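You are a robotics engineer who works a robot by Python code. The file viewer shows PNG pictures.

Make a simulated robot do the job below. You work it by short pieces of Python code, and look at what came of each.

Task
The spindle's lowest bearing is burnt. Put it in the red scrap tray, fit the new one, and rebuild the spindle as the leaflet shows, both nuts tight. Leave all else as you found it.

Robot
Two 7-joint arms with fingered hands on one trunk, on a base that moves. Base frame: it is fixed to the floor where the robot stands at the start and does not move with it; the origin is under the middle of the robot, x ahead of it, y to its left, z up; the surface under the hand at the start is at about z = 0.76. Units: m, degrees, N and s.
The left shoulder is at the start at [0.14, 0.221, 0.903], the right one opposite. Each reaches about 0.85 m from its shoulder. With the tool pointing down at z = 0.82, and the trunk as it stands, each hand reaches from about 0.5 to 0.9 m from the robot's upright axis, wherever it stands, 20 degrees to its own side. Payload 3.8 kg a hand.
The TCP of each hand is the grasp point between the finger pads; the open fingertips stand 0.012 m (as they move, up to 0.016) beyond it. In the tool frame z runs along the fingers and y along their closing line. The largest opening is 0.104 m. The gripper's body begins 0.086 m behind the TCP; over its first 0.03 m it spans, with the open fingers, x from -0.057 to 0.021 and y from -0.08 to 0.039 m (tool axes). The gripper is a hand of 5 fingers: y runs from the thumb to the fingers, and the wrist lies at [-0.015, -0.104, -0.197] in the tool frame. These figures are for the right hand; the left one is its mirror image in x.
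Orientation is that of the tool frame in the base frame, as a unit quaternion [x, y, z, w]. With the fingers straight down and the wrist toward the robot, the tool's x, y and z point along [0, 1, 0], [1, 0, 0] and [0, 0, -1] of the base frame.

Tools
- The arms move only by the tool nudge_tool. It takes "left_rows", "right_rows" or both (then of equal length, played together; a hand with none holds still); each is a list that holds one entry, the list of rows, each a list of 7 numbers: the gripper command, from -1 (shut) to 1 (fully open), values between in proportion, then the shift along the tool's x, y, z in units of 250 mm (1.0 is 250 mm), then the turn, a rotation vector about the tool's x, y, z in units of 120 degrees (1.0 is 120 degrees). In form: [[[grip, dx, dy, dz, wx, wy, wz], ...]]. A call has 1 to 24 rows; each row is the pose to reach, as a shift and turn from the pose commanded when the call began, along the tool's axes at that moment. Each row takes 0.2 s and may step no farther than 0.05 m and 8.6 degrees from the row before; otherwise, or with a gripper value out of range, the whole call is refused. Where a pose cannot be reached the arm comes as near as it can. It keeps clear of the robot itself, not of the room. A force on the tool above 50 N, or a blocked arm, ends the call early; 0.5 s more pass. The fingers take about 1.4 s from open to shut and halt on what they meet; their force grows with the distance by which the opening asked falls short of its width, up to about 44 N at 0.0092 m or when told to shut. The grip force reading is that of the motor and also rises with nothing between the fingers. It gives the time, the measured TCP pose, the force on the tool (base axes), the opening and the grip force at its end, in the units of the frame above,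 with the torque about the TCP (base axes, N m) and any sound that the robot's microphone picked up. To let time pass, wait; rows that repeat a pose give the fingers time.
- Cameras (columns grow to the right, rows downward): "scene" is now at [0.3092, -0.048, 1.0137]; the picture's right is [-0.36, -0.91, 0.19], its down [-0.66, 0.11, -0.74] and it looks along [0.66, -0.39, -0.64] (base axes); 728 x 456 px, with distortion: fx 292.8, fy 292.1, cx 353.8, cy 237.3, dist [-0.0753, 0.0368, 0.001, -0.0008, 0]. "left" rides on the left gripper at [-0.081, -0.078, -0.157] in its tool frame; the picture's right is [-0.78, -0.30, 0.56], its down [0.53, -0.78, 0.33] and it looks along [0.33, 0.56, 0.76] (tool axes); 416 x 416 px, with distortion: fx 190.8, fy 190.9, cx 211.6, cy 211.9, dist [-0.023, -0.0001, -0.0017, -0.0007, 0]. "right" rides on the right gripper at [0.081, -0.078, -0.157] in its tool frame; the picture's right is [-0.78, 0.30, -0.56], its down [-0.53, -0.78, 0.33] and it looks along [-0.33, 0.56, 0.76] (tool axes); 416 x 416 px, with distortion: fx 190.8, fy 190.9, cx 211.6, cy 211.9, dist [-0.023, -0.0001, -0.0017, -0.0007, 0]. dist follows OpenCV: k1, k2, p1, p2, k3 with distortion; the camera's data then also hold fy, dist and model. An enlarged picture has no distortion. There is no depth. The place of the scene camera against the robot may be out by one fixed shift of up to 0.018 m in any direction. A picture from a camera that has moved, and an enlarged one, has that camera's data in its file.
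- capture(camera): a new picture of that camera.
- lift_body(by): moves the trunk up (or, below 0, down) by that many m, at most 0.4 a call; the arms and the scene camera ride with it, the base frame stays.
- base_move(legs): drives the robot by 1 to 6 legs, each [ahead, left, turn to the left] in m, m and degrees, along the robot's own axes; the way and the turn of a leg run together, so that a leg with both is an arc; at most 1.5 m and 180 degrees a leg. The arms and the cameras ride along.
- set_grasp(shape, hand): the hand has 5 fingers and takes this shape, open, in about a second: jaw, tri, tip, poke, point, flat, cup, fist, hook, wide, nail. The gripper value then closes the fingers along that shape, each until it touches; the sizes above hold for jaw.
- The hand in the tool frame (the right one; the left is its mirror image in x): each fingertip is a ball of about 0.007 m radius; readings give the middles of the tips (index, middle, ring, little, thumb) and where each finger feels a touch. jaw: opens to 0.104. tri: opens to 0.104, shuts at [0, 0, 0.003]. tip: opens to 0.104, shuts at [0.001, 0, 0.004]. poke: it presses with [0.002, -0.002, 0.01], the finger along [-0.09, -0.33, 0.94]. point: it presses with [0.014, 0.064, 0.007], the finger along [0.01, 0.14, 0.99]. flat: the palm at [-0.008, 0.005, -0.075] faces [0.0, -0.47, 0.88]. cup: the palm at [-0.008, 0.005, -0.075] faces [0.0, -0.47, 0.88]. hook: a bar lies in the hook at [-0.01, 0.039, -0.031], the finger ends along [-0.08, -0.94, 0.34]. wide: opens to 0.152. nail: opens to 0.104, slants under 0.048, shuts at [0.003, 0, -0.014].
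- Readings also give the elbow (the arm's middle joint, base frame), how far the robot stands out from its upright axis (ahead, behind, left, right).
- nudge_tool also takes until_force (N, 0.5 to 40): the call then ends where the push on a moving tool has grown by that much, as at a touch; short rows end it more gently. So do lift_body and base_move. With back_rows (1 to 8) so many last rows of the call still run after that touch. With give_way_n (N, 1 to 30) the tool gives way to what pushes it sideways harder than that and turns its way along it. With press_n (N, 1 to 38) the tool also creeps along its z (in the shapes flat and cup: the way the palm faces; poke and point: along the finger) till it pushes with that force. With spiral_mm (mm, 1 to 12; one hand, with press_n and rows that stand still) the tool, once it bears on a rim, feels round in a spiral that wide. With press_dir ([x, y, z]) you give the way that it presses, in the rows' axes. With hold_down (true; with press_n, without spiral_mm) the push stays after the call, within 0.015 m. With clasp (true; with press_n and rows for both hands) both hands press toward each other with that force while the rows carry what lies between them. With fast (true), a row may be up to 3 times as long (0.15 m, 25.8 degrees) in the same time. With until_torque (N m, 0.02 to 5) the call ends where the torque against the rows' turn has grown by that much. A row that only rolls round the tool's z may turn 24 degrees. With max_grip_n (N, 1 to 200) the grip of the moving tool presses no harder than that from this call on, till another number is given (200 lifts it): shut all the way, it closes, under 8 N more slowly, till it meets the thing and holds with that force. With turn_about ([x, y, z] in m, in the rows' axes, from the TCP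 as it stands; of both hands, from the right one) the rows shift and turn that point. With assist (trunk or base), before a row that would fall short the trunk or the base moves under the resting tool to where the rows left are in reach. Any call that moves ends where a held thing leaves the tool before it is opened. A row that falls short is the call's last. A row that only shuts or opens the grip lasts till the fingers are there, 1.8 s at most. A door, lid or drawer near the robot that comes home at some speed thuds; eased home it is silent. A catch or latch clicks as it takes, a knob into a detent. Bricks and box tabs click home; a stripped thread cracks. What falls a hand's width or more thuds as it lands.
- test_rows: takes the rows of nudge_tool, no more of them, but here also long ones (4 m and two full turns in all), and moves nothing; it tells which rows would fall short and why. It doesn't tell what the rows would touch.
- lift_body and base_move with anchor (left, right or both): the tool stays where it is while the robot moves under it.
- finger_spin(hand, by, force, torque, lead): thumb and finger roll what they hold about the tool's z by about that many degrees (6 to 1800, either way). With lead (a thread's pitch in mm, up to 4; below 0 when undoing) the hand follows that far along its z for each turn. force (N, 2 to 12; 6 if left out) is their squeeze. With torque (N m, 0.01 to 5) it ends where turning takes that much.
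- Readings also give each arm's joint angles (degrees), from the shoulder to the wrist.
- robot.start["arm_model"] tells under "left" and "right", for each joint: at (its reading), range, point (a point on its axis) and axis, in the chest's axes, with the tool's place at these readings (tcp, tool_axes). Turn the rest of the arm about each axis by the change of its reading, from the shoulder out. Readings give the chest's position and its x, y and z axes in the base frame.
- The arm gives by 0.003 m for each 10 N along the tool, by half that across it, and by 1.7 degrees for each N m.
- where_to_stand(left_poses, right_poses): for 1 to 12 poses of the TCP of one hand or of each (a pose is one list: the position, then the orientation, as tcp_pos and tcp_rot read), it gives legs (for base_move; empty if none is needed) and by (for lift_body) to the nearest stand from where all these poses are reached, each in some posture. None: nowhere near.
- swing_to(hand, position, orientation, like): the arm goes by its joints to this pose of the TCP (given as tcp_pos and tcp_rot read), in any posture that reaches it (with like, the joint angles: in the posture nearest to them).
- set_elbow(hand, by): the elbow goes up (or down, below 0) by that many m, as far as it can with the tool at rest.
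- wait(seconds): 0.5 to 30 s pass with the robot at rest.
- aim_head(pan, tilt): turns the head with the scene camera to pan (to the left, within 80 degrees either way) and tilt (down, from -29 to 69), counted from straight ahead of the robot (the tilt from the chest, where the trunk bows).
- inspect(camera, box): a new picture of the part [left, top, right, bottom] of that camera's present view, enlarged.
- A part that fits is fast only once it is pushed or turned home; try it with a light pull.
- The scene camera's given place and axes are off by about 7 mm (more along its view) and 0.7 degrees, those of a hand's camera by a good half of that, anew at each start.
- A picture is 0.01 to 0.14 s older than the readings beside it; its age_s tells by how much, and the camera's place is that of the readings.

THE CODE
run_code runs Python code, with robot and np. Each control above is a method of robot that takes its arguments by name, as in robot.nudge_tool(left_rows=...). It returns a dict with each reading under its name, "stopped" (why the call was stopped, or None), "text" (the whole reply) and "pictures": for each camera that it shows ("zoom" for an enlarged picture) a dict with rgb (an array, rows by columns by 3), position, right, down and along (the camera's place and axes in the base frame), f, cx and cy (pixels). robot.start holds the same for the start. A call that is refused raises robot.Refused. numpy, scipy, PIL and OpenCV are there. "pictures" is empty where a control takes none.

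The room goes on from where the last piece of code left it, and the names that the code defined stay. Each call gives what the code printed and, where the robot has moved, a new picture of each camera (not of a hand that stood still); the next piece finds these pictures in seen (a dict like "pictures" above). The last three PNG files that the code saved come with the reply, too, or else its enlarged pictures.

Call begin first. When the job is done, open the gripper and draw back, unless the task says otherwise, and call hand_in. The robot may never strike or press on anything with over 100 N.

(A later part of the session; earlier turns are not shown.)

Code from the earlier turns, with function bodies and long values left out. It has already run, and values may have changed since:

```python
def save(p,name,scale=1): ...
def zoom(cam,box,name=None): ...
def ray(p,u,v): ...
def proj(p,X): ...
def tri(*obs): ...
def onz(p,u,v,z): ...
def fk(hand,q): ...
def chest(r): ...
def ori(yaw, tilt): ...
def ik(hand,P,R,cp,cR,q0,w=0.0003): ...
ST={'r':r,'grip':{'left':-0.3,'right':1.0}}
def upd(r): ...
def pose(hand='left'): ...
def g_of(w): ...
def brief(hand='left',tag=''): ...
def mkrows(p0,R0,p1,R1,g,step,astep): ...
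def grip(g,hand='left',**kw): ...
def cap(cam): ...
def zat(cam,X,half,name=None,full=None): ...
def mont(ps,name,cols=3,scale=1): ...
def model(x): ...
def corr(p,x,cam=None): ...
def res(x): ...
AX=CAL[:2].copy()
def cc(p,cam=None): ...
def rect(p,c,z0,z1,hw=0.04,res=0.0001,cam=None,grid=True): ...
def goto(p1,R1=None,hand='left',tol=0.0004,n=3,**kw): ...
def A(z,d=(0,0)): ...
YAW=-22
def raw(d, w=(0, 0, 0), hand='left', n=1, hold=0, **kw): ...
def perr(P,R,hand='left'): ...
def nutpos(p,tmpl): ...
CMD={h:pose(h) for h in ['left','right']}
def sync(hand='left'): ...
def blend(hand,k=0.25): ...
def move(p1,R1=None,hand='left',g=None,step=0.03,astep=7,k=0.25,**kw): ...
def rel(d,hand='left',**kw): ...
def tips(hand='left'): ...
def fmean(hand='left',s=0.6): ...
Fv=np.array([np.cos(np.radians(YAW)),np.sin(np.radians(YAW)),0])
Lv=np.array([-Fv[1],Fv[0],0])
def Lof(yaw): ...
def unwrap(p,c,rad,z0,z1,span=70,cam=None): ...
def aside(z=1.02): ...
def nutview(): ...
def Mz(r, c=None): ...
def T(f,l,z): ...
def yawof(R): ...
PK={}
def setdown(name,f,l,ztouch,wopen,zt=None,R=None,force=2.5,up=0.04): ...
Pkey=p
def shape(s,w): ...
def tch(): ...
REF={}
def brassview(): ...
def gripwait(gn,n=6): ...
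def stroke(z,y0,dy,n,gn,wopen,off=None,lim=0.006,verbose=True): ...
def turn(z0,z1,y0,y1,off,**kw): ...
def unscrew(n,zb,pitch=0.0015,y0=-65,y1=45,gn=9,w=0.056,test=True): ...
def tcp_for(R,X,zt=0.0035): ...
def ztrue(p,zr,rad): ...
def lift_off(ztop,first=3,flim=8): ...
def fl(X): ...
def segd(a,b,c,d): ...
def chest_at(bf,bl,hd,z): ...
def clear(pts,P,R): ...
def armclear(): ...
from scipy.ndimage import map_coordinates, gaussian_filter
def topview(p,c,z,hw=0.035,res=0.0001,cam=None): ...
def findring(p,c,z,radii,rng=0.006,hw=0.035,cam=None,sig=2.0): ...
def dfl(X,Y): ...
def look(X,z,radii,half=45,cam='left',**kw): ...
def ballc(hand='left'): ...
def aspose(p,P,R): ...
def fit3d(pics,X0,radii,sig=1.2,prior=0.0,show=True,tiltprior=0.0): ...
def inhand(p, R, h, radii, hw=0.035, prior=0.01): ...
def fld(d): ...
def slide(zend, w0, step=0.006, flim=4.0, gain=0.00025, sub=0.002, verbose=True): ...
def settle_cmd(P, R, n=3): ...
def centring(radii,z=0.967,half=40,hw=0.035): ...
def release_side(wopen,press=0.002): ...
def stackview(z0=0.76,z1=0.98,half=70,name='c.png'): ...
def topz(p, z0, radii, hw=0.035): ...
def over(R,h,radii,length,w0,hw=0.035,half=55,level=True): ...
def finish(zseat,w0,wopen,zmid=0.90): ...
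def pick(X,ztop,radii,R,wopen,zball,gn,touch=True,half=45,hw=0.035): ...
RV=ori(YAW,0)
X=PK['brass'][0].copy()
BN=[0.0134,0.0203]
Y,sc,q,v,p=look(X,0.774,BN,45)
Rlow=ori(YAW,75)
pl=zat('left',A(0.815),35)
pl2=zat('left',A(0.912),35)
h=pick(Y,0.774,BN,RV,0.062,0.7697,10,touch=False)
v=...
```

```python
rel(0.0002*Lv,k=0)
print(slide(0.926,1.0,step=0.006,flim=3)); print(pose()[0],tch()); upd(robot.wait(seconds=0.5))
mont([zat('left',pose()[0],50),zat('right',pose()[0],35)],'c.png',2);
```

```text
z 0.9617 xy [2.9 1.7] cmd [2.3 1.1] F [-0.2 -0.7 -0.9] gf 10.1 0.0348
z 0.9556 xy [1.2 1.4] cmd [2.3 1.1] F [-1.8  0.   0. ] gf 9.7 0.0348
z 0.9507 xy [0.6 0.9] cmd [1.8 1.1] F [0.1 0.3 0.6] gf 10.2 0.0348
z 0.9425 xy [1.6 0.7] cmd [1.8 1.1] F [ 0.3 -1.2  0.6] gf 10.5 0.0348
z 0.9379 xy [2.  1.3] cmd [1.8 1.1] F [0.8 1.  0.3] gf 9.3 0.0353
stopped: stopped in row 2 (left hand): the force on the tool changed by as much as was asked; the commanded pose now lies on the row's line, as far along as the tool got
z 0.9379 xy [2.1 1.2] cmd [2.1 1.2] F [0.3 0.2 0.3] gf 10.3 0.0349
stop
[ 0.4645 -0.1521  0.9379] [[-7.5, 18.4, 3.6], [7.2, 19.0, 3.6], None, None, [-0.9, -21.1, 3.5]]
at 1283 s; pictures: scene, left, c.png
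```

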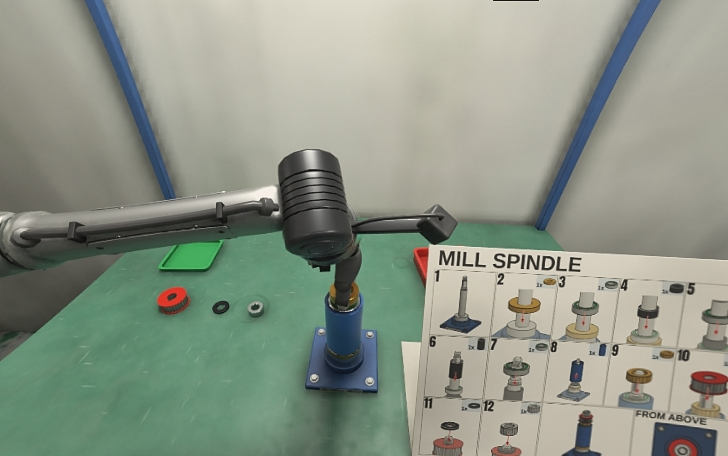

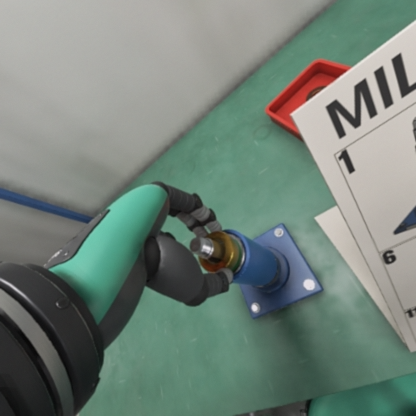

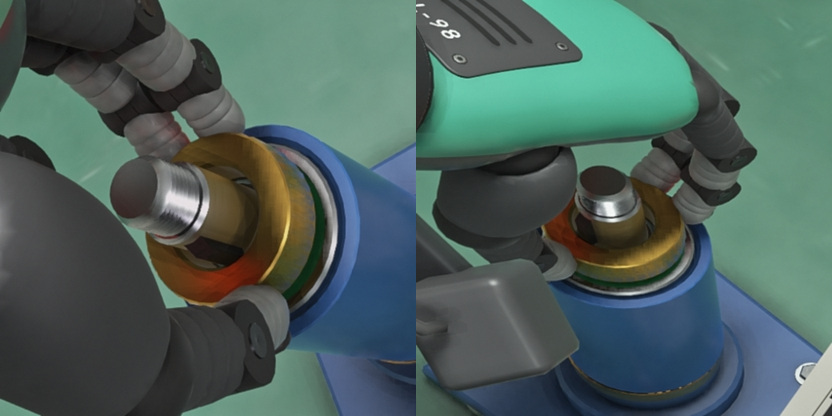

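```python
C0=0.0012*Fv+0.0003*Lv
rel([0,0,-0.0015],k=0); print(fmean())
z=CMD['left'][0][2]
r=move(A(z-0.0003)+C0,ori(-65,0),astep=4,k=0,until_torque=0.15); brief(); print(Mz(r),fmean())
def screw(n,z,pitch=0.0015,y0=45,y1=-65,gn=9,w=0.056,push=0.001,tq=0.14):
    for i in range(n):
        grip(g_of(w))
        r=move(A(z)+C0,ori(y0,0),astep=8,step=0.012)
        if r['stopped'] or np.linalg.norm(r['left_force'])>4: brief(tag='!!'); return z,'blocked'
        r=gripwait(gn); t0=[x for x in tch() if x]
        if push: move(A(z-push)+C0,k=0)
        z-=pitch*(y0-y1)/360
        r=move(A(z-push)+C0,ori(y1,0),astep=6,k=0.0,until_torque=tq); m=Mz(r); F=r['left_force']
        print(i,'z %.4f'%z,'yaw %.0f'%yawof(pose()[1]),'Mz %.2f'%m,F,'z',pose()[0][2],[x for x in tch() if x])
        if r['stopped']: return z,'stop'
    return z,'done'
z,res_=screw(2,0.9355); print(z,res_)
F0=fmean()[0][2]; rel([0,0,0.004],k=0); print('pull',F0,fmean()[0][2]); rel([0,0,-0.003],k=0)
mont([zat('left',pose()[0],50),zat('right',pose()[0],35)],'c.png',2);
```

```text
(array([1.9, 0.7, 3.2]), array([ 0.02, -0.04, -0.02]))
 t 1287.1 pos [ 0.4641 -0.1525  0.9375] F [1.7, 1.8, 0.6] M [-0.03, 0.02, 0.07] open 0.035 gf 9.8 
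0.07116861339176647 (array([2.9, 1.8, 0.9]), array([-0.02, -0.02,  0.03]))
0 z 0.9350 yaw -65 Mz 0.03 [2.8, -0.9, 0.9] z 0.9346 [[-7.3, 19.4, 4.0], [7.1, 19.2, 4.3], [-1.2, -20.8, 2.1]]
1 z 0.9346 yaw -65 Mz 0.04 [4.4, 0.3, 0.1] z 0.9341 [[-7.7, 19.6, 3.7], [7.6, 18.6, 4.4], [-1.1, -20.9, 2.3]]
0.9345833333333333 done
pull 0.0 -6.2
at 1313 s; pictures: scene, left, c.png
```

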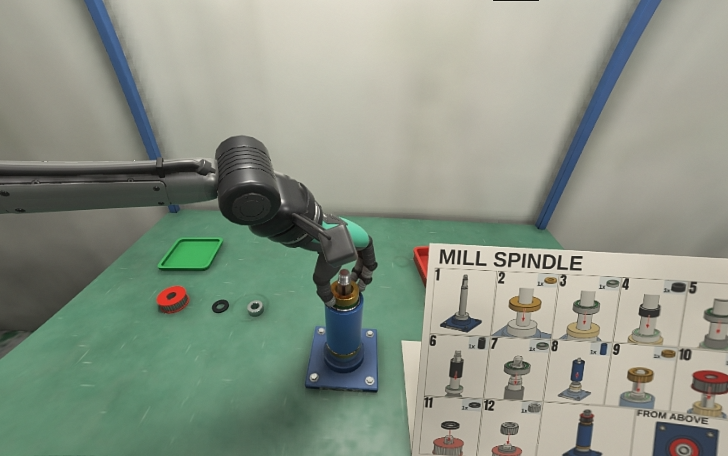

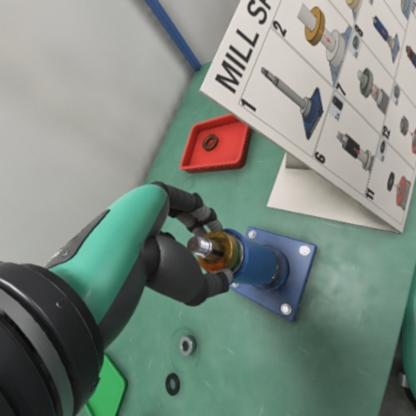

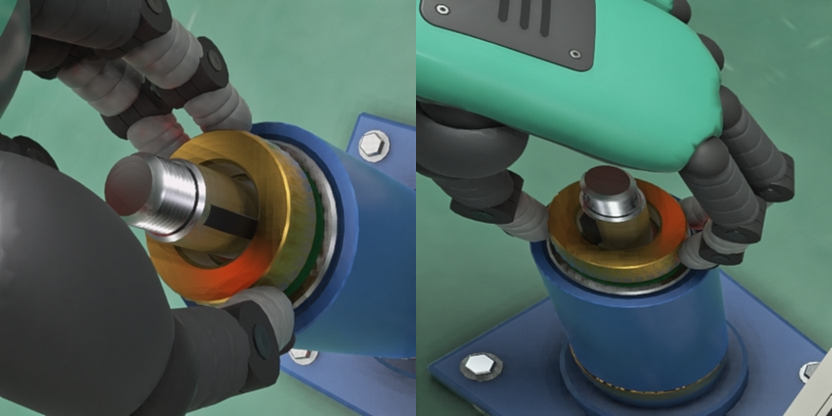

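```python
z,res_=screw(13,0.9343,push=0.0,tq=0.12); print(z,res_)
grip(g_of(0.056)); move(A(z)+C0,ori(YAW,0)); aside(1.01); upd(robot.wait(seconds=1))
p=zat('scene',A(0.94),34); save({'rgb':rect(p,AX,0.885,0.98)},'c.png')
```

```text
0 z 0.9338 yaw -65 Mz 0.01 [1.8, 1.3, 1.4] z 0.9345 [[-7.1, 19.2, 4.5], [7.1, 19.2, 3.5], [0.3, -21.1, 3.5]]
1 z 0.9334 yaw -65 Mz 0.09 [-1.3, -0.7, 0.2] z 0.9332 [[-7.5, 17.9, 4.3], [7.2, 20.0, 4.3], [2.1, -20.8, 3.4]]
2 z 0.9329 yaw -65 Mz 0.05 [2.6, 0.8, 1.2] z 0.9346 [[-6.9, 18.5, 3.5], [7.3, 19.0, 3.8], [-1.0, -21.5, 3.5]]
3 z 0.9325 yaw -65 Mz 0.04 [0.4, 0.6, 1.5] z 0.9333 [[-7.2, 18.3, 3.5], [8.8, 19.3, 4.0], [0.7, -21.9, 3.0]]
4 z 0.9320 yaw -65 Mz 0.06 [0.3, 2.6, 0.2] z 0.9321 [[-8.1, 19.3, 3.3], [7.1, 18.4, 3.8], [-0.4, -21.1, 3.1]]
5 z 0.9315 yaw -65 Mz 0.04 [2.4, 0.4, -1.0] z 0.9309 [[-6.3, 19.2, 3.5], [6.9, 19.4, 4.3], [0.1, -20.9, 2.6]]
6 z 0.9311 yaw -65 Mz 0.02 [0.6, -1.5, 0.7] z 0.9322 [[-7.2, 19.0, 4.0], [8.1, 19.1, 4.2], [1.1, -21.4, 3.5]]
7 z 0.9306 yaw -65 Mz 0.01 [-0.8, 1.5, 1.0] z 0.9302 [[-5.0, 19.1, 3.1], [7.8, 17.9, 4.6], [-0.6, -21.2, 2.8]]
8 z 0.9302 yaw -65 Mz 0.07 [-1.3, 0.9, 0.2] z 0.9303 [[-7.5, 18.8, 4.6], [8.0, 19.2, 4.5], [0.5, -21.2, 2.8]]
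9 z 0.9297 yaw -65 Mz 0.07 [2.3, 0.6, 0.8] z 0.9298 [[-8.4, 17.6, 4.0], [6.1, 17.7, 5.6], [-0.3, -21.9, 1.7]]
stopped: stopped in row 18 (left hand): the torque grew by the amount asked; the commanded pose is now the measured one
10 z 0.9293 yaw -52 Mz 0.10 [-2.1, -0.9, 0.8] z 0.9302 [[-6.6, 17.8, 4.3], [8.1, 19.7, 4.1], [0.3, -21.0, 2.4]]
0.9292583333333333 stop
at 1444 s; pictures: scene, left, c.png
```

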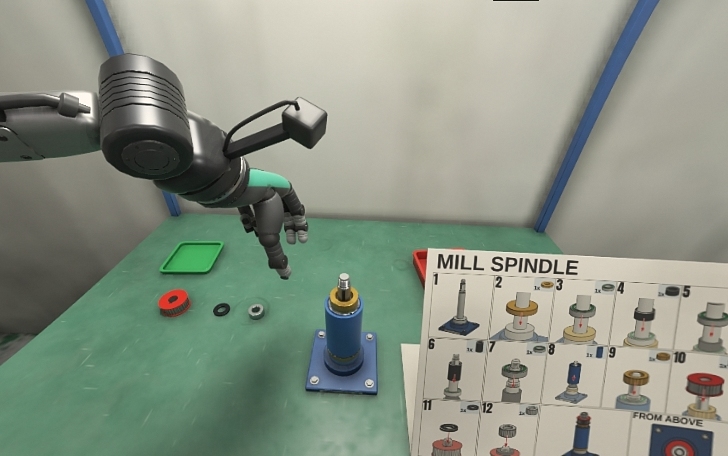

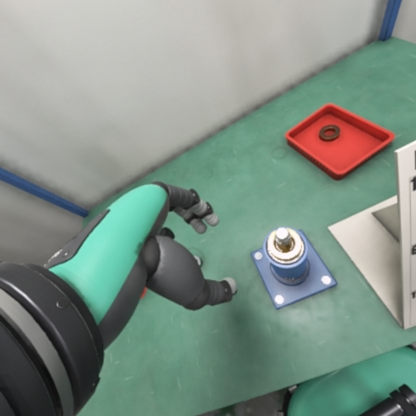

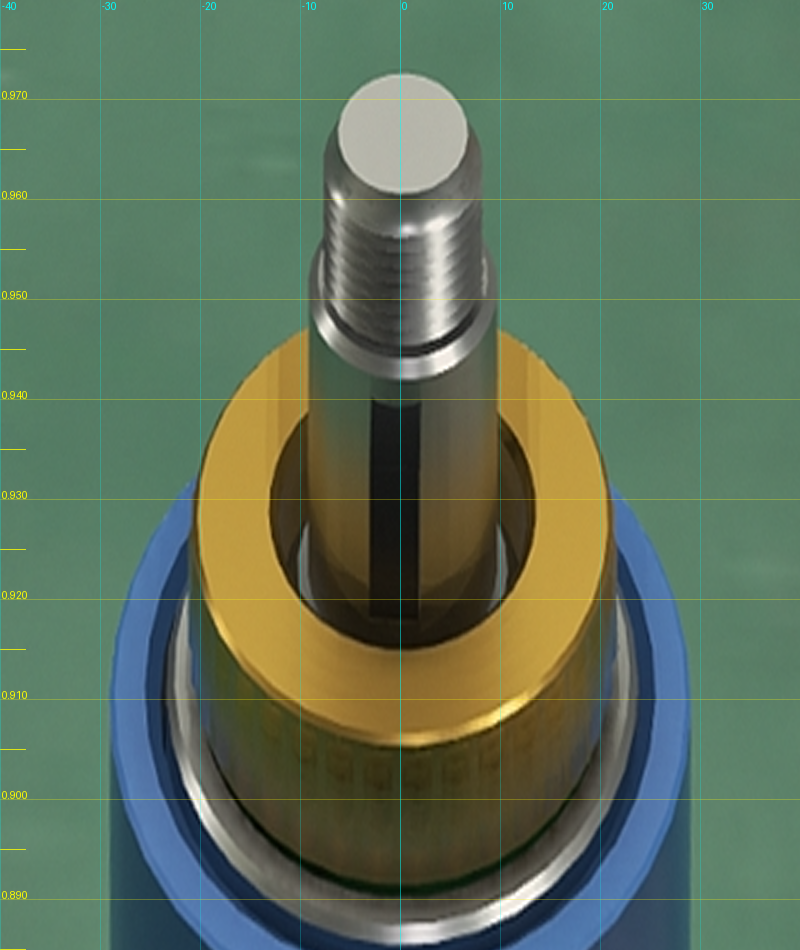

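```python
move(A(1.01)+C0,ori(10,0)); move(A(0.96)+C0); move(A(0.929)+C0,step=0.012)
o=stroke(0.929,10,-4,14,28,0.060); print(ST['r']['text'][-150:])
```

```text
0 Mz 0.00 Ftool [-0.5  0.3  0.4] gf 28.2 op 0.0335 [[-7.0, 19.5, 3.8], [6.9, 20.8, 6.7], [0.0, -20.6, 3.0]]
-4 Mz 0.11 Ftool [0.5 1.8 0.2] gf 27.4 op 0.0306 [[-6.1, 18.2, 4.2], [6.9, 20.5, 9.0], [-1.3, -19.6, 2.8]]
-8 Mz 0.27 Ftool [1.7 1.4 0.2] gf 27.8 op 0.0289 [[-8.5, 18.7, 3.6], [6.6, 20.9, 7.9], [0.2, -20.2, 2.8]]
-12 Mz 0.35 Ftool [-0.2  0.7 -0.2] gf 27.6 op 0.0288 [[-7.8, 19.3, 3.6], [7.1, 20.9, 7.1], [0.2, -20.5, 3.0]]
-16 Mz 0.37 Ftool [ 0.5 -0.   0.1] gf 28.0 op 0.0292 [[-7.4, 18.8, 4.2], [6.8, 20.5, 8.8], [-0.2, -21.7, 2.7]]
-20 Mz 0.43 Ftool [ 0.2  1.4 -0.5] gf 27.7 op 0.0293 [[-7.8, 18.9, 3.9], [7.6, 20.8, 9.4], [0.1, -19.4, 2.6]]
-24 Mz 0.45 Ftool [-0.7  1.8 -0.2] gf 27.9 op 0.0293 [[-7.6, 19.2, 4.3], [7.2, 21.1, 8.9], [-0.5, -20.2, 2.8]]
-28 Mz 0.57 Ftool [-0.4  2.  -0.5] gf 28.2 op 0.0292 [[-6.2, 19.0, 4.1], [6.9, 21.5, 9.3], [-0.4, -20.9, 2.7]]
-32 Mz 0.48 Ftool [-4.6  1.8 -0.1] gf 28.3 op 0.0287 [[-6.6, 17.8, 3.6], [8.0, 21.0, 7.5], [0.9, -19.5, 2.9]]
-36 Mz 0.39 Ftool [-7.4  3.6 -0.2] gf 27.6 op 0.0285 [[-5.8, 16.2, 4.0], [5.8, 21.3, 5.1], [1.3, -20.4, 2.9]]
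-40 Mz 0.49 Ftool [-9.8  2.7  0.7] gf 28.2 op 0.0277 [[-7.0, 15.9, 3.8], [6.1, 20.9, 4.8], [1.2, -20.0, 2.2]]
-44 Mz 0.33 Ftool [-9.9  1.3  0.1] gf 28.0 op 0.028 [[-6.4, 15.8, 3.3], [7.6, 21.3, 5.4], [-0.2, -20.3, 3.0]]
-48 Mz 0.35 Ftool [-8.8  1.6  0.2] gf 27.7 op 0.028 [[-6.8, 15.8, 2.9], [6.4, 20.7, 5.1], [0.1, -20.3, 3.1]]
-52 Mz 0.40 Ftool [-8.4  2.2  1.6] gf 28.2 op 0.0272 [[-7.4, 16.5, 4.3], [6.6, 20.9, 5.7], [-2.0, -19.4, 3.4]]
-56 Mz 0.47 Ftool [-8.6 -0.1  0.3] gf 27.7 op 0.0274 [[-6.7, 16.1, 3.7], [6.6, 21.0, 3.7], [-2.1, -18.4, 2.9]]
: [0.0207, -0.0034, 1.1242]
chest axes: [[0.9652, -0.1947, -0.1743], [0.1977, 0.9803, 0.0001], [0.1709, -0.0346, 0.9847]]
head pan, tilt: [-7.9, 25.0]
at 1463 s; pictures: scene, left
```

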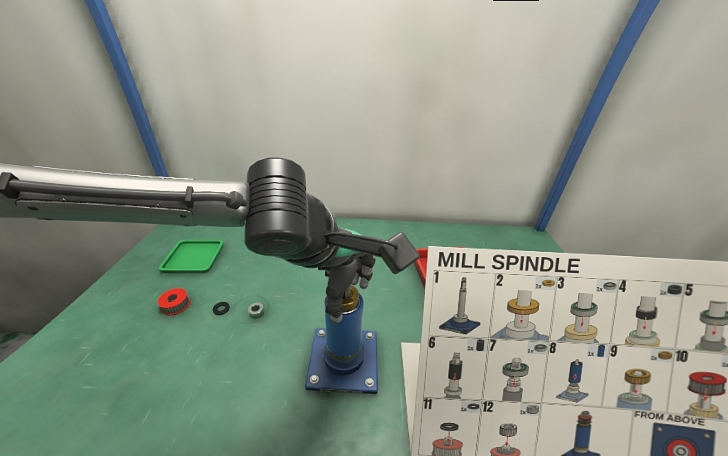

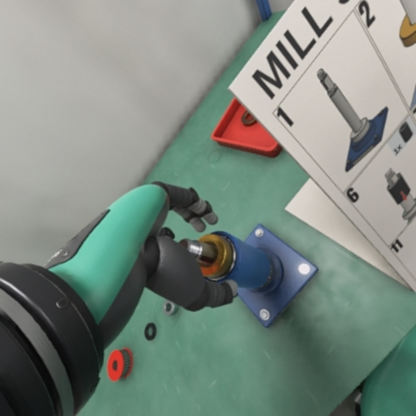

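```python
def brassview():
    upd(robot.wait(seconds=1)); p=zat('scene',A(0.925),30); Xs,sc,q,v=findring(p,A(0),0.967,[0.0065],hw=0.015,rng=0.004)
    Xr,sc,q,v=findring(p,A(0),0.9285,BN); print('nut',dfl(Xr,A(0)).round(2),'shaft',dfl(Xs,A(0)).round(2))
    return rect(p,Xr,0.885,0.96,0.03,0.0001,grid=False)
aside(1.01); B=[brassview()]
move(A(1.01)+C0,ori(10,0)); move(A(0.96)+C0); move(A(0.929)+C0,step=0.012)
o=stroke(0.929,10,-4,8,30,0.060)
aside(1.01); B.append(brassview())
save({'rgb':np.vstack([b[480:720] for b in B])},'a.png',1.7)
```

```text
nut [ 1.05 -0.2 ] shaft [-0.34 -0.33]
0 Mz 0.05 Ftool [ 0.8 -0.3 -0.6] gf 29.7 op 0.0318 [[-8.4, 20.2, 3.1], [6.0, 20.7, 9.3], [0.8, -20.0, 2.6]]
-4 Mz 0.11 Ftool [ 3.5 -0.7  0.4] gf 30.3 op 0.0303 [[-7.5, 20.4, 3.9], [6.9, 19.7, 6.9], [-2.2, -19.5, 2.3]]
-8 Mz 0.12 Ftool [ 2.9 -1.3 -0.3] gf 30.1 op 0.0305 [[-6.5, 20.4, 4.1], [8.8, 19.8, 4.4], [-3.5, -20.5, 3.7]]
-12 Mz 0.28 Ftool [ 3.4  0.  -0.9] gf 30.2 op 0.0305 [[-5.9, 20.8, 3.9], [8.1, 18.8, 4.6], [-3.1, -20.3, 2.8]]
-16 Mz 0.47 Ftool [ 4.3 -1.8 -0.2] gf 30.0 op 0.03 [[-7.1, 20.1, 3.7], [8.1, 19.2, 3.3], [-4.3, -19.9, 3.1]]
-20 Mz 0.66 Ftool [ 5.3 -0.9 -0.2] gf 30.8 op 0.03 [[-6.9, 20.9, 3.9], [8.4, 18.0, 3.0], [-2.2, -20.3, 2.6]]
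-24 Mz 0.82 Ftool [ 5.8 -2.1 -0.2] gf 30.1 op 0.0299 [[-7.3, 21.4, 4.4], [7.2, 18.3, 3.1], [-3.7, -19.7, 3.4]]
-28 Mz -0.04 Ftool [12.4 16.2 -0.3] gf 29.7 op 0.0153 [[-8.0, 13.0, 4.6], [8.3, 8.4, 0.7], [11.5, 4.0, -2.5]]
nut [ 0.93 -0.13] shaft [-0.43 -0.26]
at 1485 s; pictures: scene, left, a.png
```

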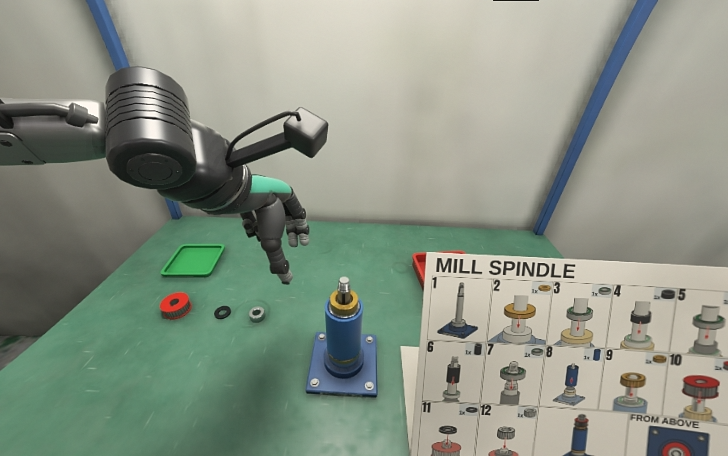

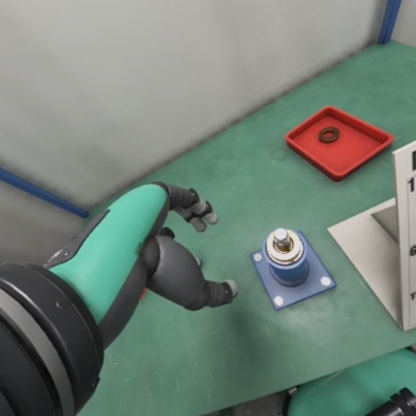

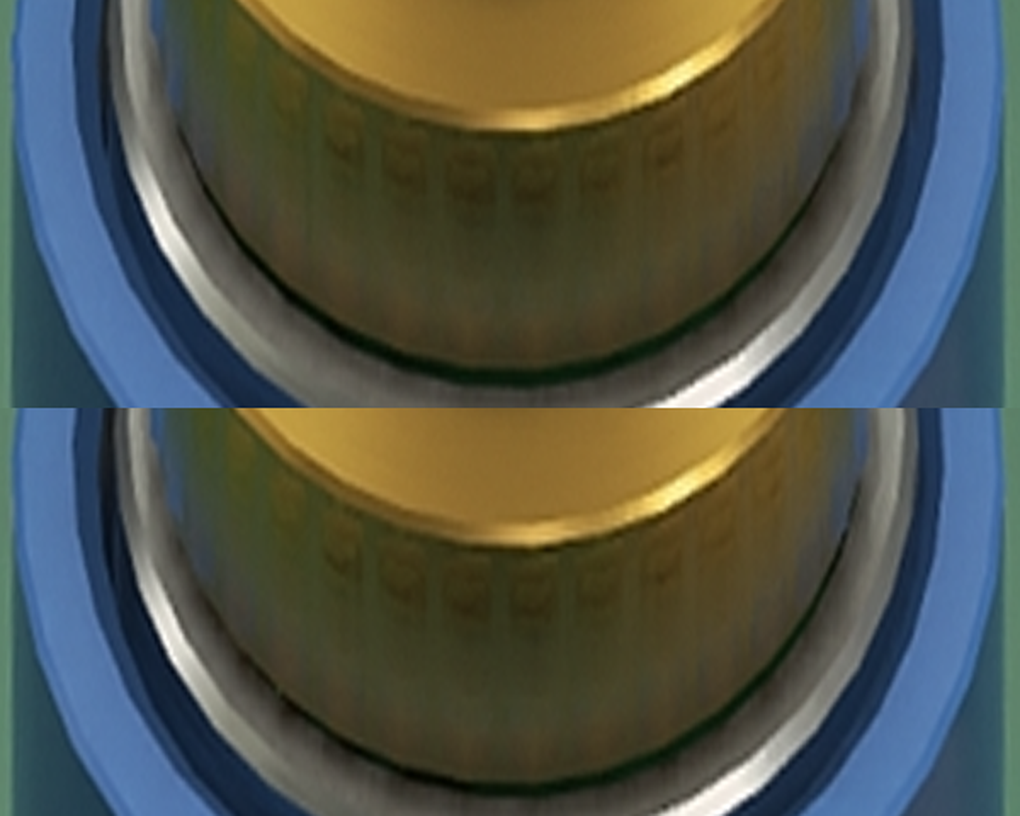

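```python
BASEK=set(robot.start.keys())|{'left_mean force','right_mean force','left_touch','right_touch','fingers rolled','strokes'}
def upd(r):
    if 'left_tcp_pos' in r: ST['r']=r
    ex={k:v for k,v in r.items() if k not in BASEK and 'joints allow' not in k}
    if ex: print('EXTRA',ex)
    return r
def tighten(z,y0,dy,n,gn,wopen,tmax,lim=0.0055,flim=11):
    move(A(z)+C0,ori(y0,0),g=g_of(wopen),step=0.012); r=gripwait(gn); out=[]
    for k in range(0,n+1):
        if k: r=move(A(z)+C0,ori(y0+dy*k,0),k=0)
        R=pose()[1]; Ft=R.T@np.array(r['left_force']); t=r.get('left_touch') or [None]*5; out.append(Mz(r))
        print(dy*k,'Mz %.2f'%Mz(r),'Ftool',Ft.round(1),'gf',r['left_grasp_force'],'op',r['left_opening'],[x for x in tch() if x])
        if r['stopped'] or np.linalg.norm(Ft)>flim or t[4] is None or abs(t[4][0])>lim or out[-1]>tmax: break
    r=grip(g_of(wopen))
    if np.linalg.norm(r['left_force'])>5: print('!! force after opening',r['left_force'])
    return out
move(A(1.01)+C0,ori(-5,0),g=g_of(0.06)); move(A(0.96)+C0)
o=tighten(0.929,-5,-3,8,26,0.060,0.33)
rel([0,0,0.08],step=0.02)
X=PK['pulley'][0].copy(); move(np.r_[X[:2],1.0],RV,g=g_of(0.078)); move(np.r_[X[:2],0.87]); 
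PU=[0.028,0.0098]
Y,sc,q,v,p=look(X,0.786,[0.028],50,hw=0.04); print(fl(Y),dfl(Y,X),sc,q); mont([p,v],'a.png',2)
```

```text
0 Mz 0.00 Ftool [ 0.8 -0.5  0.1] gf 26.2 op 0.034 [[-7.9, 19.1, 4.0], [5.6, 19.9, 8.2], [-0.3, -20.9, 3.5]]
-3 Mz 0.01 Ftool [ 0.8 -0.4 -1.6] gf 18.0 op 0.0299 [[-7.8, 19.4, 3.5], [7.4, 17.1, 3.4], [-1.0, -20.7, 3.7]]
-6 Mz 0.09 Ftool [ 2.5 -0.8 -0.6] gf 25.8 op 0.0297 [[-6.3, 18.9, 4.2], [8.5, 18.4, 4.4], [-2.6, -22.1, 2.6]]
-9 Mz 0.24 Ftool [ 3.   1.5 -1.8] gf 25.9 op 0.0294 [[-7.2, 19.9, 3.0], [7.9, 18.3, 4.9], [-3.1, -20.5, 3.2]]
-12 Mz 0.35 Ftool [ 5.1  0.6 -1.9] gf 25.5 op 0.0286 [[-6.3, 18.5, 4.3], [7.8, 17.1, 5.4], [-2.9, -20.6, 2.6]]
[0.1005 0.3701 0.786 ] [0.4698 0.0984] 0.9913423391129694 3.543610212129457
at 1502 s; pictures: scene, left, a.png
```

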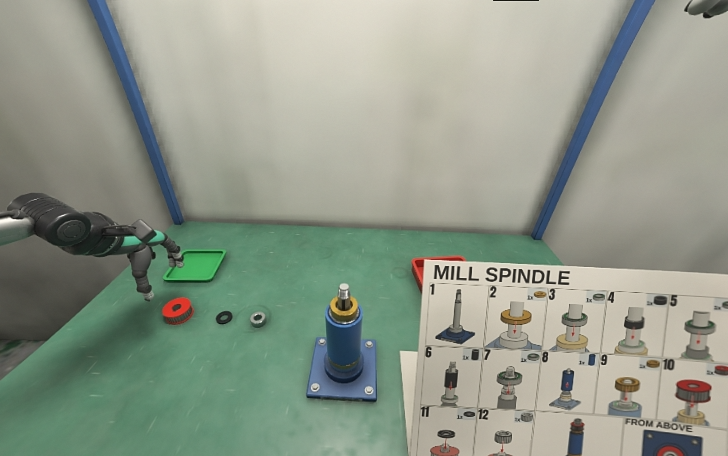

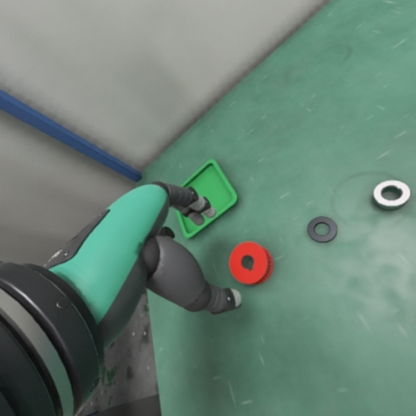

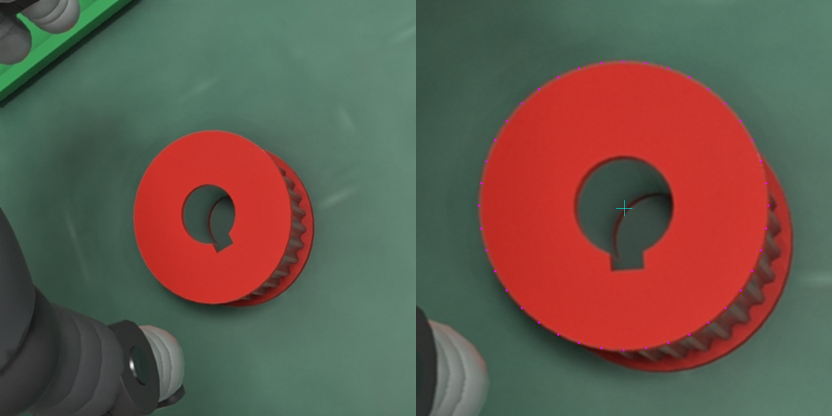

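```python
PU=[0.0098,0.0278]
def keyang(p,X):
    q=cc(p); th=np.radians(np.arange(-60,60,0.25)); im=np.asarray(p['rgb']).astype(float); out=[]
    for rad in [0.0108,0.0114]:
        P=X+rad*(np.outer(np.cos(th),-Fv)+np.outer(np.sin(th),-Lv)); uv=proj(q,P)
        c=np.stack([map_coordinates(im[...,k],uv.T[::-1],order=1) for k in range(3)],1); red=c[:,0]-c[:,1]; m=red<0.5*np.percentile(red,80)
        out.append((np.degrees(th[m]).mean().round(1),(m.sum()*0.25*np.pi/180*rad*1000).round(1)))
    return out   # angle anticlockwise from -f, width in mm
Xk,sc,q,v=findring(Pkey,A(0),0.9545,[0.0278],hw=0.04); print('on shaft',dfl(Xk,A(0)),keyang(Pkey,Xk))
pp,(P_,R_),_,_=REF['pulley']; Xk,sc,q,v2=findring(pp,P_,P_[2]+0.0095,PU,hw=0.04); print('lifted',sc,keyang(pp,Xk))
print('bench',keyang(p,Y))
h=pick(Y,0.786,PU,RV,0.078,0.773,13,touch=False,half=55,hw=0.04); print(h)
if h is not None:
    d,t,im=over(RV,h,PU,0.026,1.2,hw=0.04)
    upd(robot.wait(seconds=0.5)); p=zat('left',pose()[0],50); q_=aspose(p,*CMD['left'])
    Xk,sc,q,v3=findring(q_,CMD['left'][0]+d,CMD['left'][0][2]+d[2],PU,hw=0.04); print('held',sc,keyang(q_,Xk)); mont([v,v2,v3],'b.png')
```

```text
on shaft [-0.9615  0.0821] [(np.float64(0.8), np.float64(6.6)), (np.float64(0.8), np.float64(6.6))]
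lifted 1.0145775007685502 [(np.float64(2.9), np.float64(6.5)), (np.float64(2.9), np.float64(6.5))]
bench [(np.float64(4.4), np.float64(6.3)), (np.float64(4.2), np.float64(6.3))]
seen [0.099  0.3704 0.786 ] [-1.5  0.3] sc 0.986 q 3.22
 t 1507.1 pos [0.6934 0.1539 0.7763] F [-0.9, -0.4, -0.8] M [-0.02, 0.01, 0.03] open 0.0799 gf 0.1 
offset [ 0.3 -0.6  0. ] sc 0.980 q 2.84
 t 1509.9 pos [0.6932 0.154  0.776 ] F [0.5, 0.2, 0.1] M [0.03, -0.06, -0.01] open 0.0467 gf 12.7 
(array([-0.0089,  0.0308,  0.0045]), array([ 0.    , -0.0302,  0.0031])) [[-6.8, 26.7, 3.8], [8.3, 28.2, 4.1], None, None, [-0.2, -25.4, 2.8]]
 t 1512.1 pos [0.6921 0.1544 0.8171] F [-0.3, 0.3, -2.5] M [0.0, 0.03, -0.01] open 0.0463 gf 12.9 
[[-8.2, 28.2, 4.1], [8.0, 27.8, 4.9], None, None, [0.1, -25.5, 3.0]]
0.009550000000000058
 t 1518.2 pos [ 0.4645 -0.1526  1.007 ] F [0.4, -0.2, -2.3] M [0.04, 0.0, -0.01] open 0.0465 gf 13.3 
in hand [-0.8  1.3  7.6] tilt [-1.9  0.2] 3.39
cmd [ 1.7 -1.3]
held 0.9848497010834016 [(np.float64(6.0), np.float64(6.3)), (np.float64(5.8), np.float64(6.3))]
at 1521 s; pictures: scene, left, a.png, b.png
```

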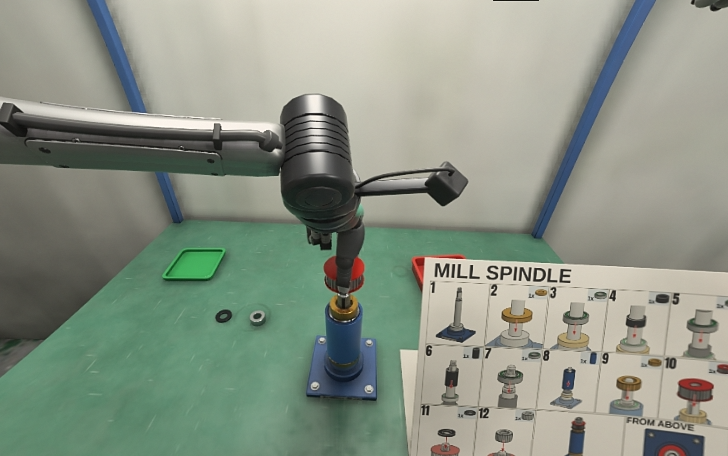

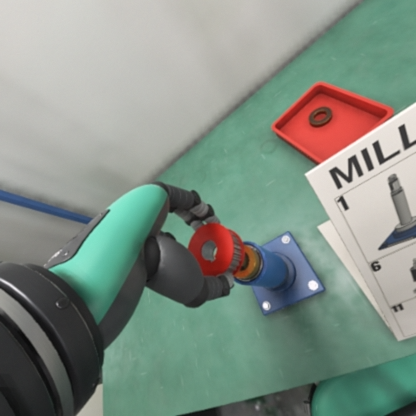

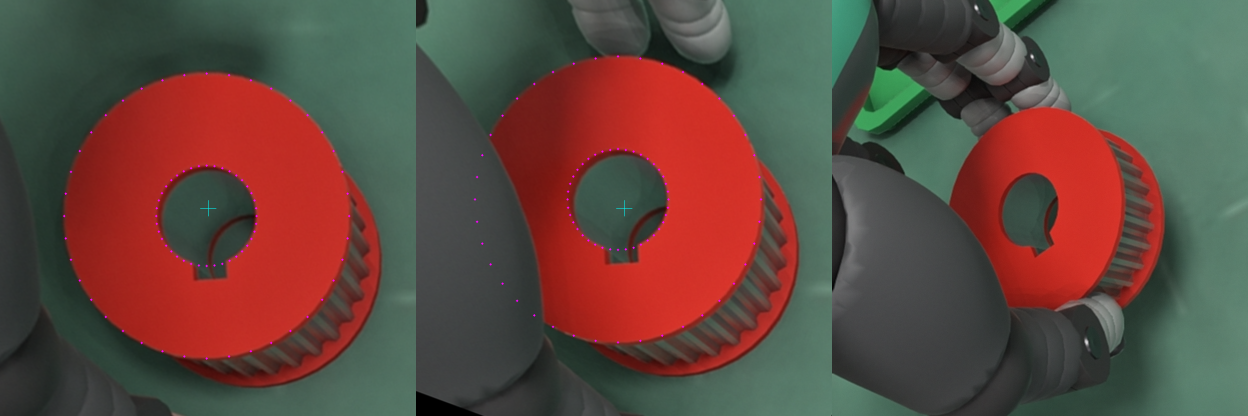

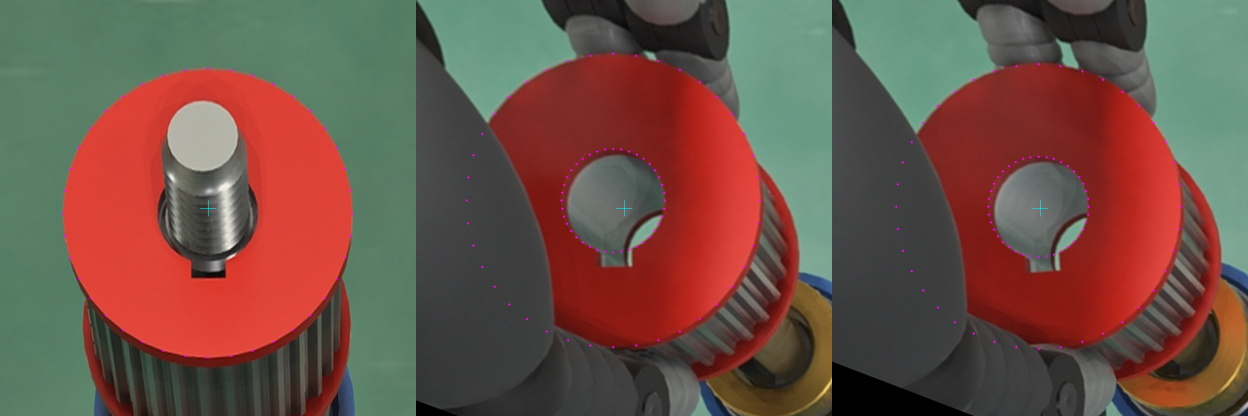

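```python
d0,t0,s0,im0=inhand(pp,RV,0.0095,PU,hw=0.04); print('ref',fld(d0),t0,'now',fld(d),t)
RP=ori(YAW-3.2,0)
P=A(0.9885)+0.0011*Fv-0.0001*Lv+(d0-d)*[1,1,0]; print(dfl(P,A(0)))
move(P,RP,k=0.1); upd(robot.wait(seconds=0.8)); brief()
ps=zat('scene',A(0.97),40); pr=zat('right',A(0.97),35)
mont([rect(ps,AX,0.90,1.02,0.04,0.00015),rect(pr,AX,0.90,1.02,0.04,0.00015)],'b.png',2)
```

```text
ref [ 2.1  2.  10.4] [ 0.1119 -1.0743] now [-0.8  1.3  7.6] [-1.8632  0.1532]
[3.9542 0.6251]
 t 1522.7 pos [ 0.4653 -0.1525  0.9879] F [-0.1, 0.0, -1.4] M [0.0, -0.01, 0.03] open 0.0465 gf 13.2
at 1523 s; pictures: scene, left, b.png
```

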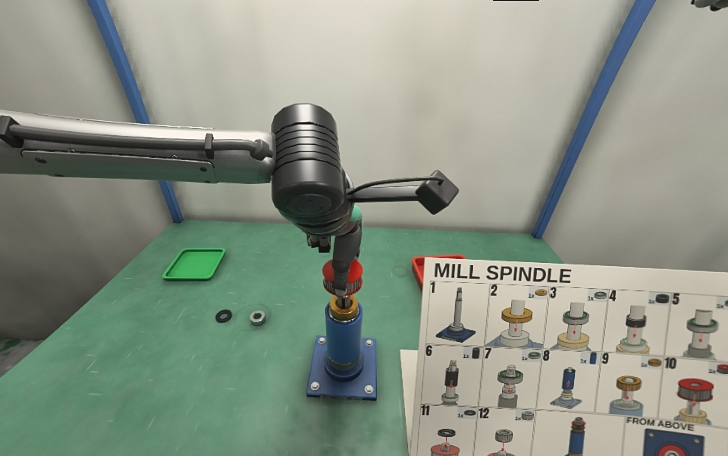

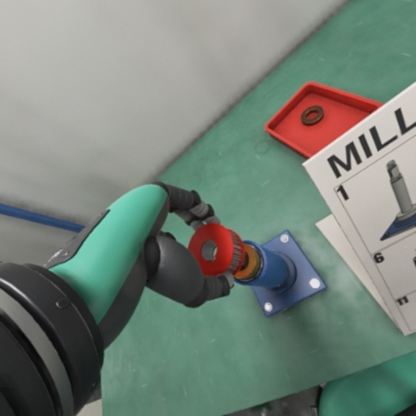

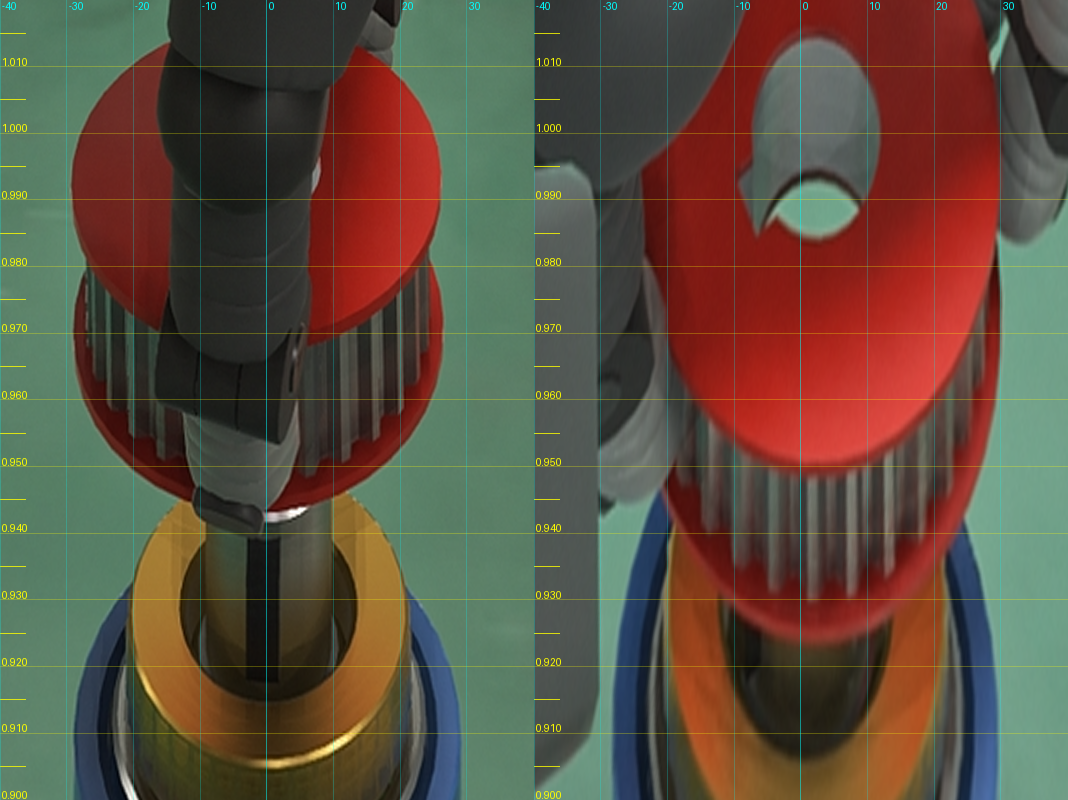

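```python
rel(-0.0020*Fv-0.0013*Lv,k=0)
res_=slide(0.938,1.3,step=0.003,sub=0.0015,flim=3.5); print(res_,pose()[0],tch()); upd(robot.wait(seconds=0.5))
mont([zat('left',pose()[0],50),zat('right',pose()[0],35)],'c.png',2);
```

```text
z 0.9859 xy [ 0.6 -0.1] cmd [ 1.9 -0.6] F [ 0.4  1.  -0.2] gf 13.0 0.0465
z 0.9823 xy [ 1.4 -0.6] cmd [ 1.9 -0.6] F [ 0.3 -0.1  0.1] gf 12.9 0.0465
z 0.9789 xy [ 1.4 -0.1] cmd [ 1.9 -0.6] F [-0.7  0.1  0.2] gf 13.1 0.0465
z 0.9759 xy [ 1.2 -0.8] cmd [ 1.9 -0.6] F [ 0.1  0.4 -0.1] gf 12.8 0.0465
z 0.9718 xy [ 0.3 -1.1] cmd [ 1.9 -0.6] F [-0.2 -0.1 -0.1] gf 12.9 0.0453
z 0.9692 xy [ 0.7 -0.5] cmd [ 1.9 -0.6] F [0.2 0.1 0.1] gf 12.9 0.0453
z 0.9675 xy [ 1.6 -0.7] cmd [ 1.9 -0.6] F [-0.2 -0.7 -0.3] gf 13.0 0.0453
z 0.9629 xy [ 0.8 -2. ] cmd [ 1.9 -0.6] F [ 0.4  0.3 -0.1] gf 13.2 0.0453
z 0.9599 xy [ 1.2 -2. ] cmd [ 1.9 -0.6] F [-1.2  0.3  0.3] gf 12.6 0.0452
z 0.9595 xy [ 1.2 -1.4] cmd [ 1.9 -0.6] F [-0.7 -0.2  0.7] gf 12.8 0.0452
z 0.9558 xy [ 0.8 -1.1] cmd [ 1.9 -0.6] F [-0.5 -1.6  0.4] gf 13.0 0.0459
z 0.9533 xy [ 1.4 -1.2] cmd [ 1.7 -1. ] F [ 1.  -0.3  0.2] gf 13.0 0.046
z 0.9493 xy [ 1.2 -1.7] cmd [ 1.7 -1. ] F [ 0.1 -0.6  1. ] gf 13.0 0.0458
EXTRA {'stopped in row 2 (left hand)': "the force on the tool changed by as much as was asked; the commanded pose now lies on the row's line, as far along as the tool got"}
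stopped: stopped in row 2 (left hand): the force on the tool changed by as much as was asked; the commanded pose now lies on the row's line, as far along as the tool got
z 0.9493 xy [ 1.2 -1.7] cmd [ 1.2 -1.7] F [-0.8 -0.7  0.4] gf 12.5 0.0465
stop [ 0.4626 -0.1545  0.9493] [[-6.5, 26.9, 5.1], [8.8, 29.0, 3.1], None, None, [0.4, -25.6, 2.6]]
at 1535 s; pictures: scene, left, c.png
```

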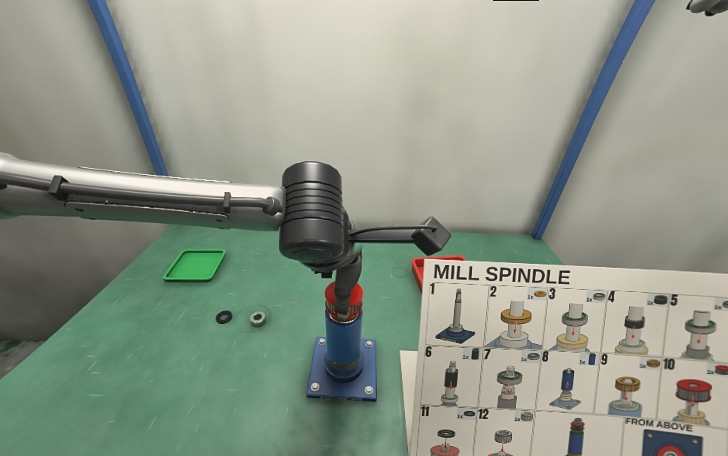

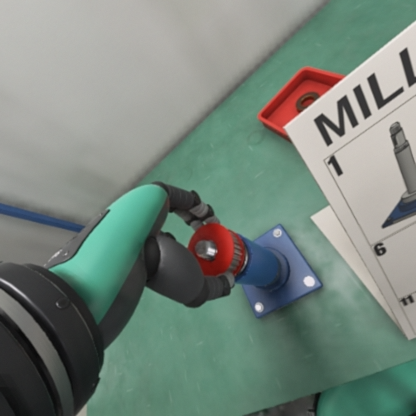

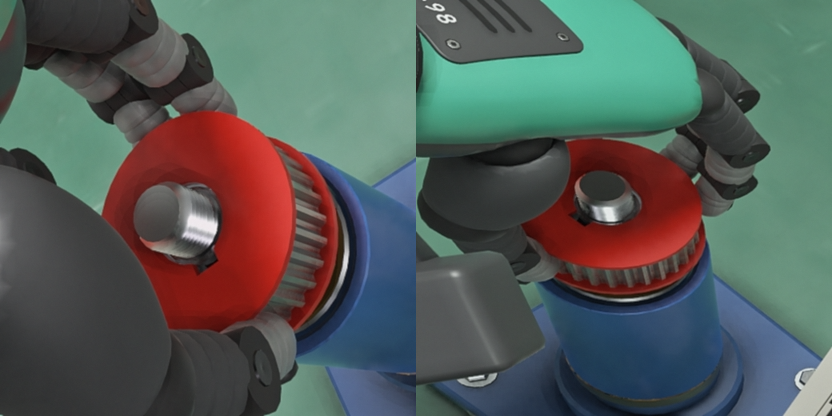

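```python
def upd(r):
    if 'left_tcp_pos' in r: ST['r']=r
    ex={k:v for k,v in r.items() if k not in BASEK and 'joints allow' not in k and not k.startswith('stopped')}
    if ex: print('EXTRA',ex)
    return r
rel([0,0,-0.0025],k=0); brief(); grip(g_of(0.078)); brief()
rel([0,0,0.06],step=0.015)
X=PK['washer'][0].copy(); move(np.r_[X[:2],1.0],RV); shape('nail',0.05); move(np.r_[X[:2],0.83]); upd(robot.wait(seconds=0.8))
p=zat('scene',A(0.955),30); mont([rect(Pkey,AX,0.895,0.985,0.035,0.0001),rect(p,AX,0.895,0.985,0.035,0.0001)],'b.png',2)
WA=[0.0092,0.0164]
Y,sc,q,v,p=look(X,0.765,WA,45); print(fl(Y),dfl(Y,X),sc,q); mont([p,v],'a.png',2)
```

```text
t 1536.0 pos [ 0.4624 -0.1545  0.9489] F [0.0, 0.1, 2.3] M [0.02, 0.01, 0.0] open 0.0466 gf 12.3 
 t 1538.5 pos [ 0.4625 -0.1549  0.9489] F [-1.0, -0.8, 0.7] M [0.01, -0.01, -0.05] open 0.0801 gf 0.0 
[0.0998 0.2697 0.765 ] [-0.2357 -0.258 ] 1.0102869520596562 2.1218532544178674
at 1547 s; pictures: scene, left, b.png, a.png
```

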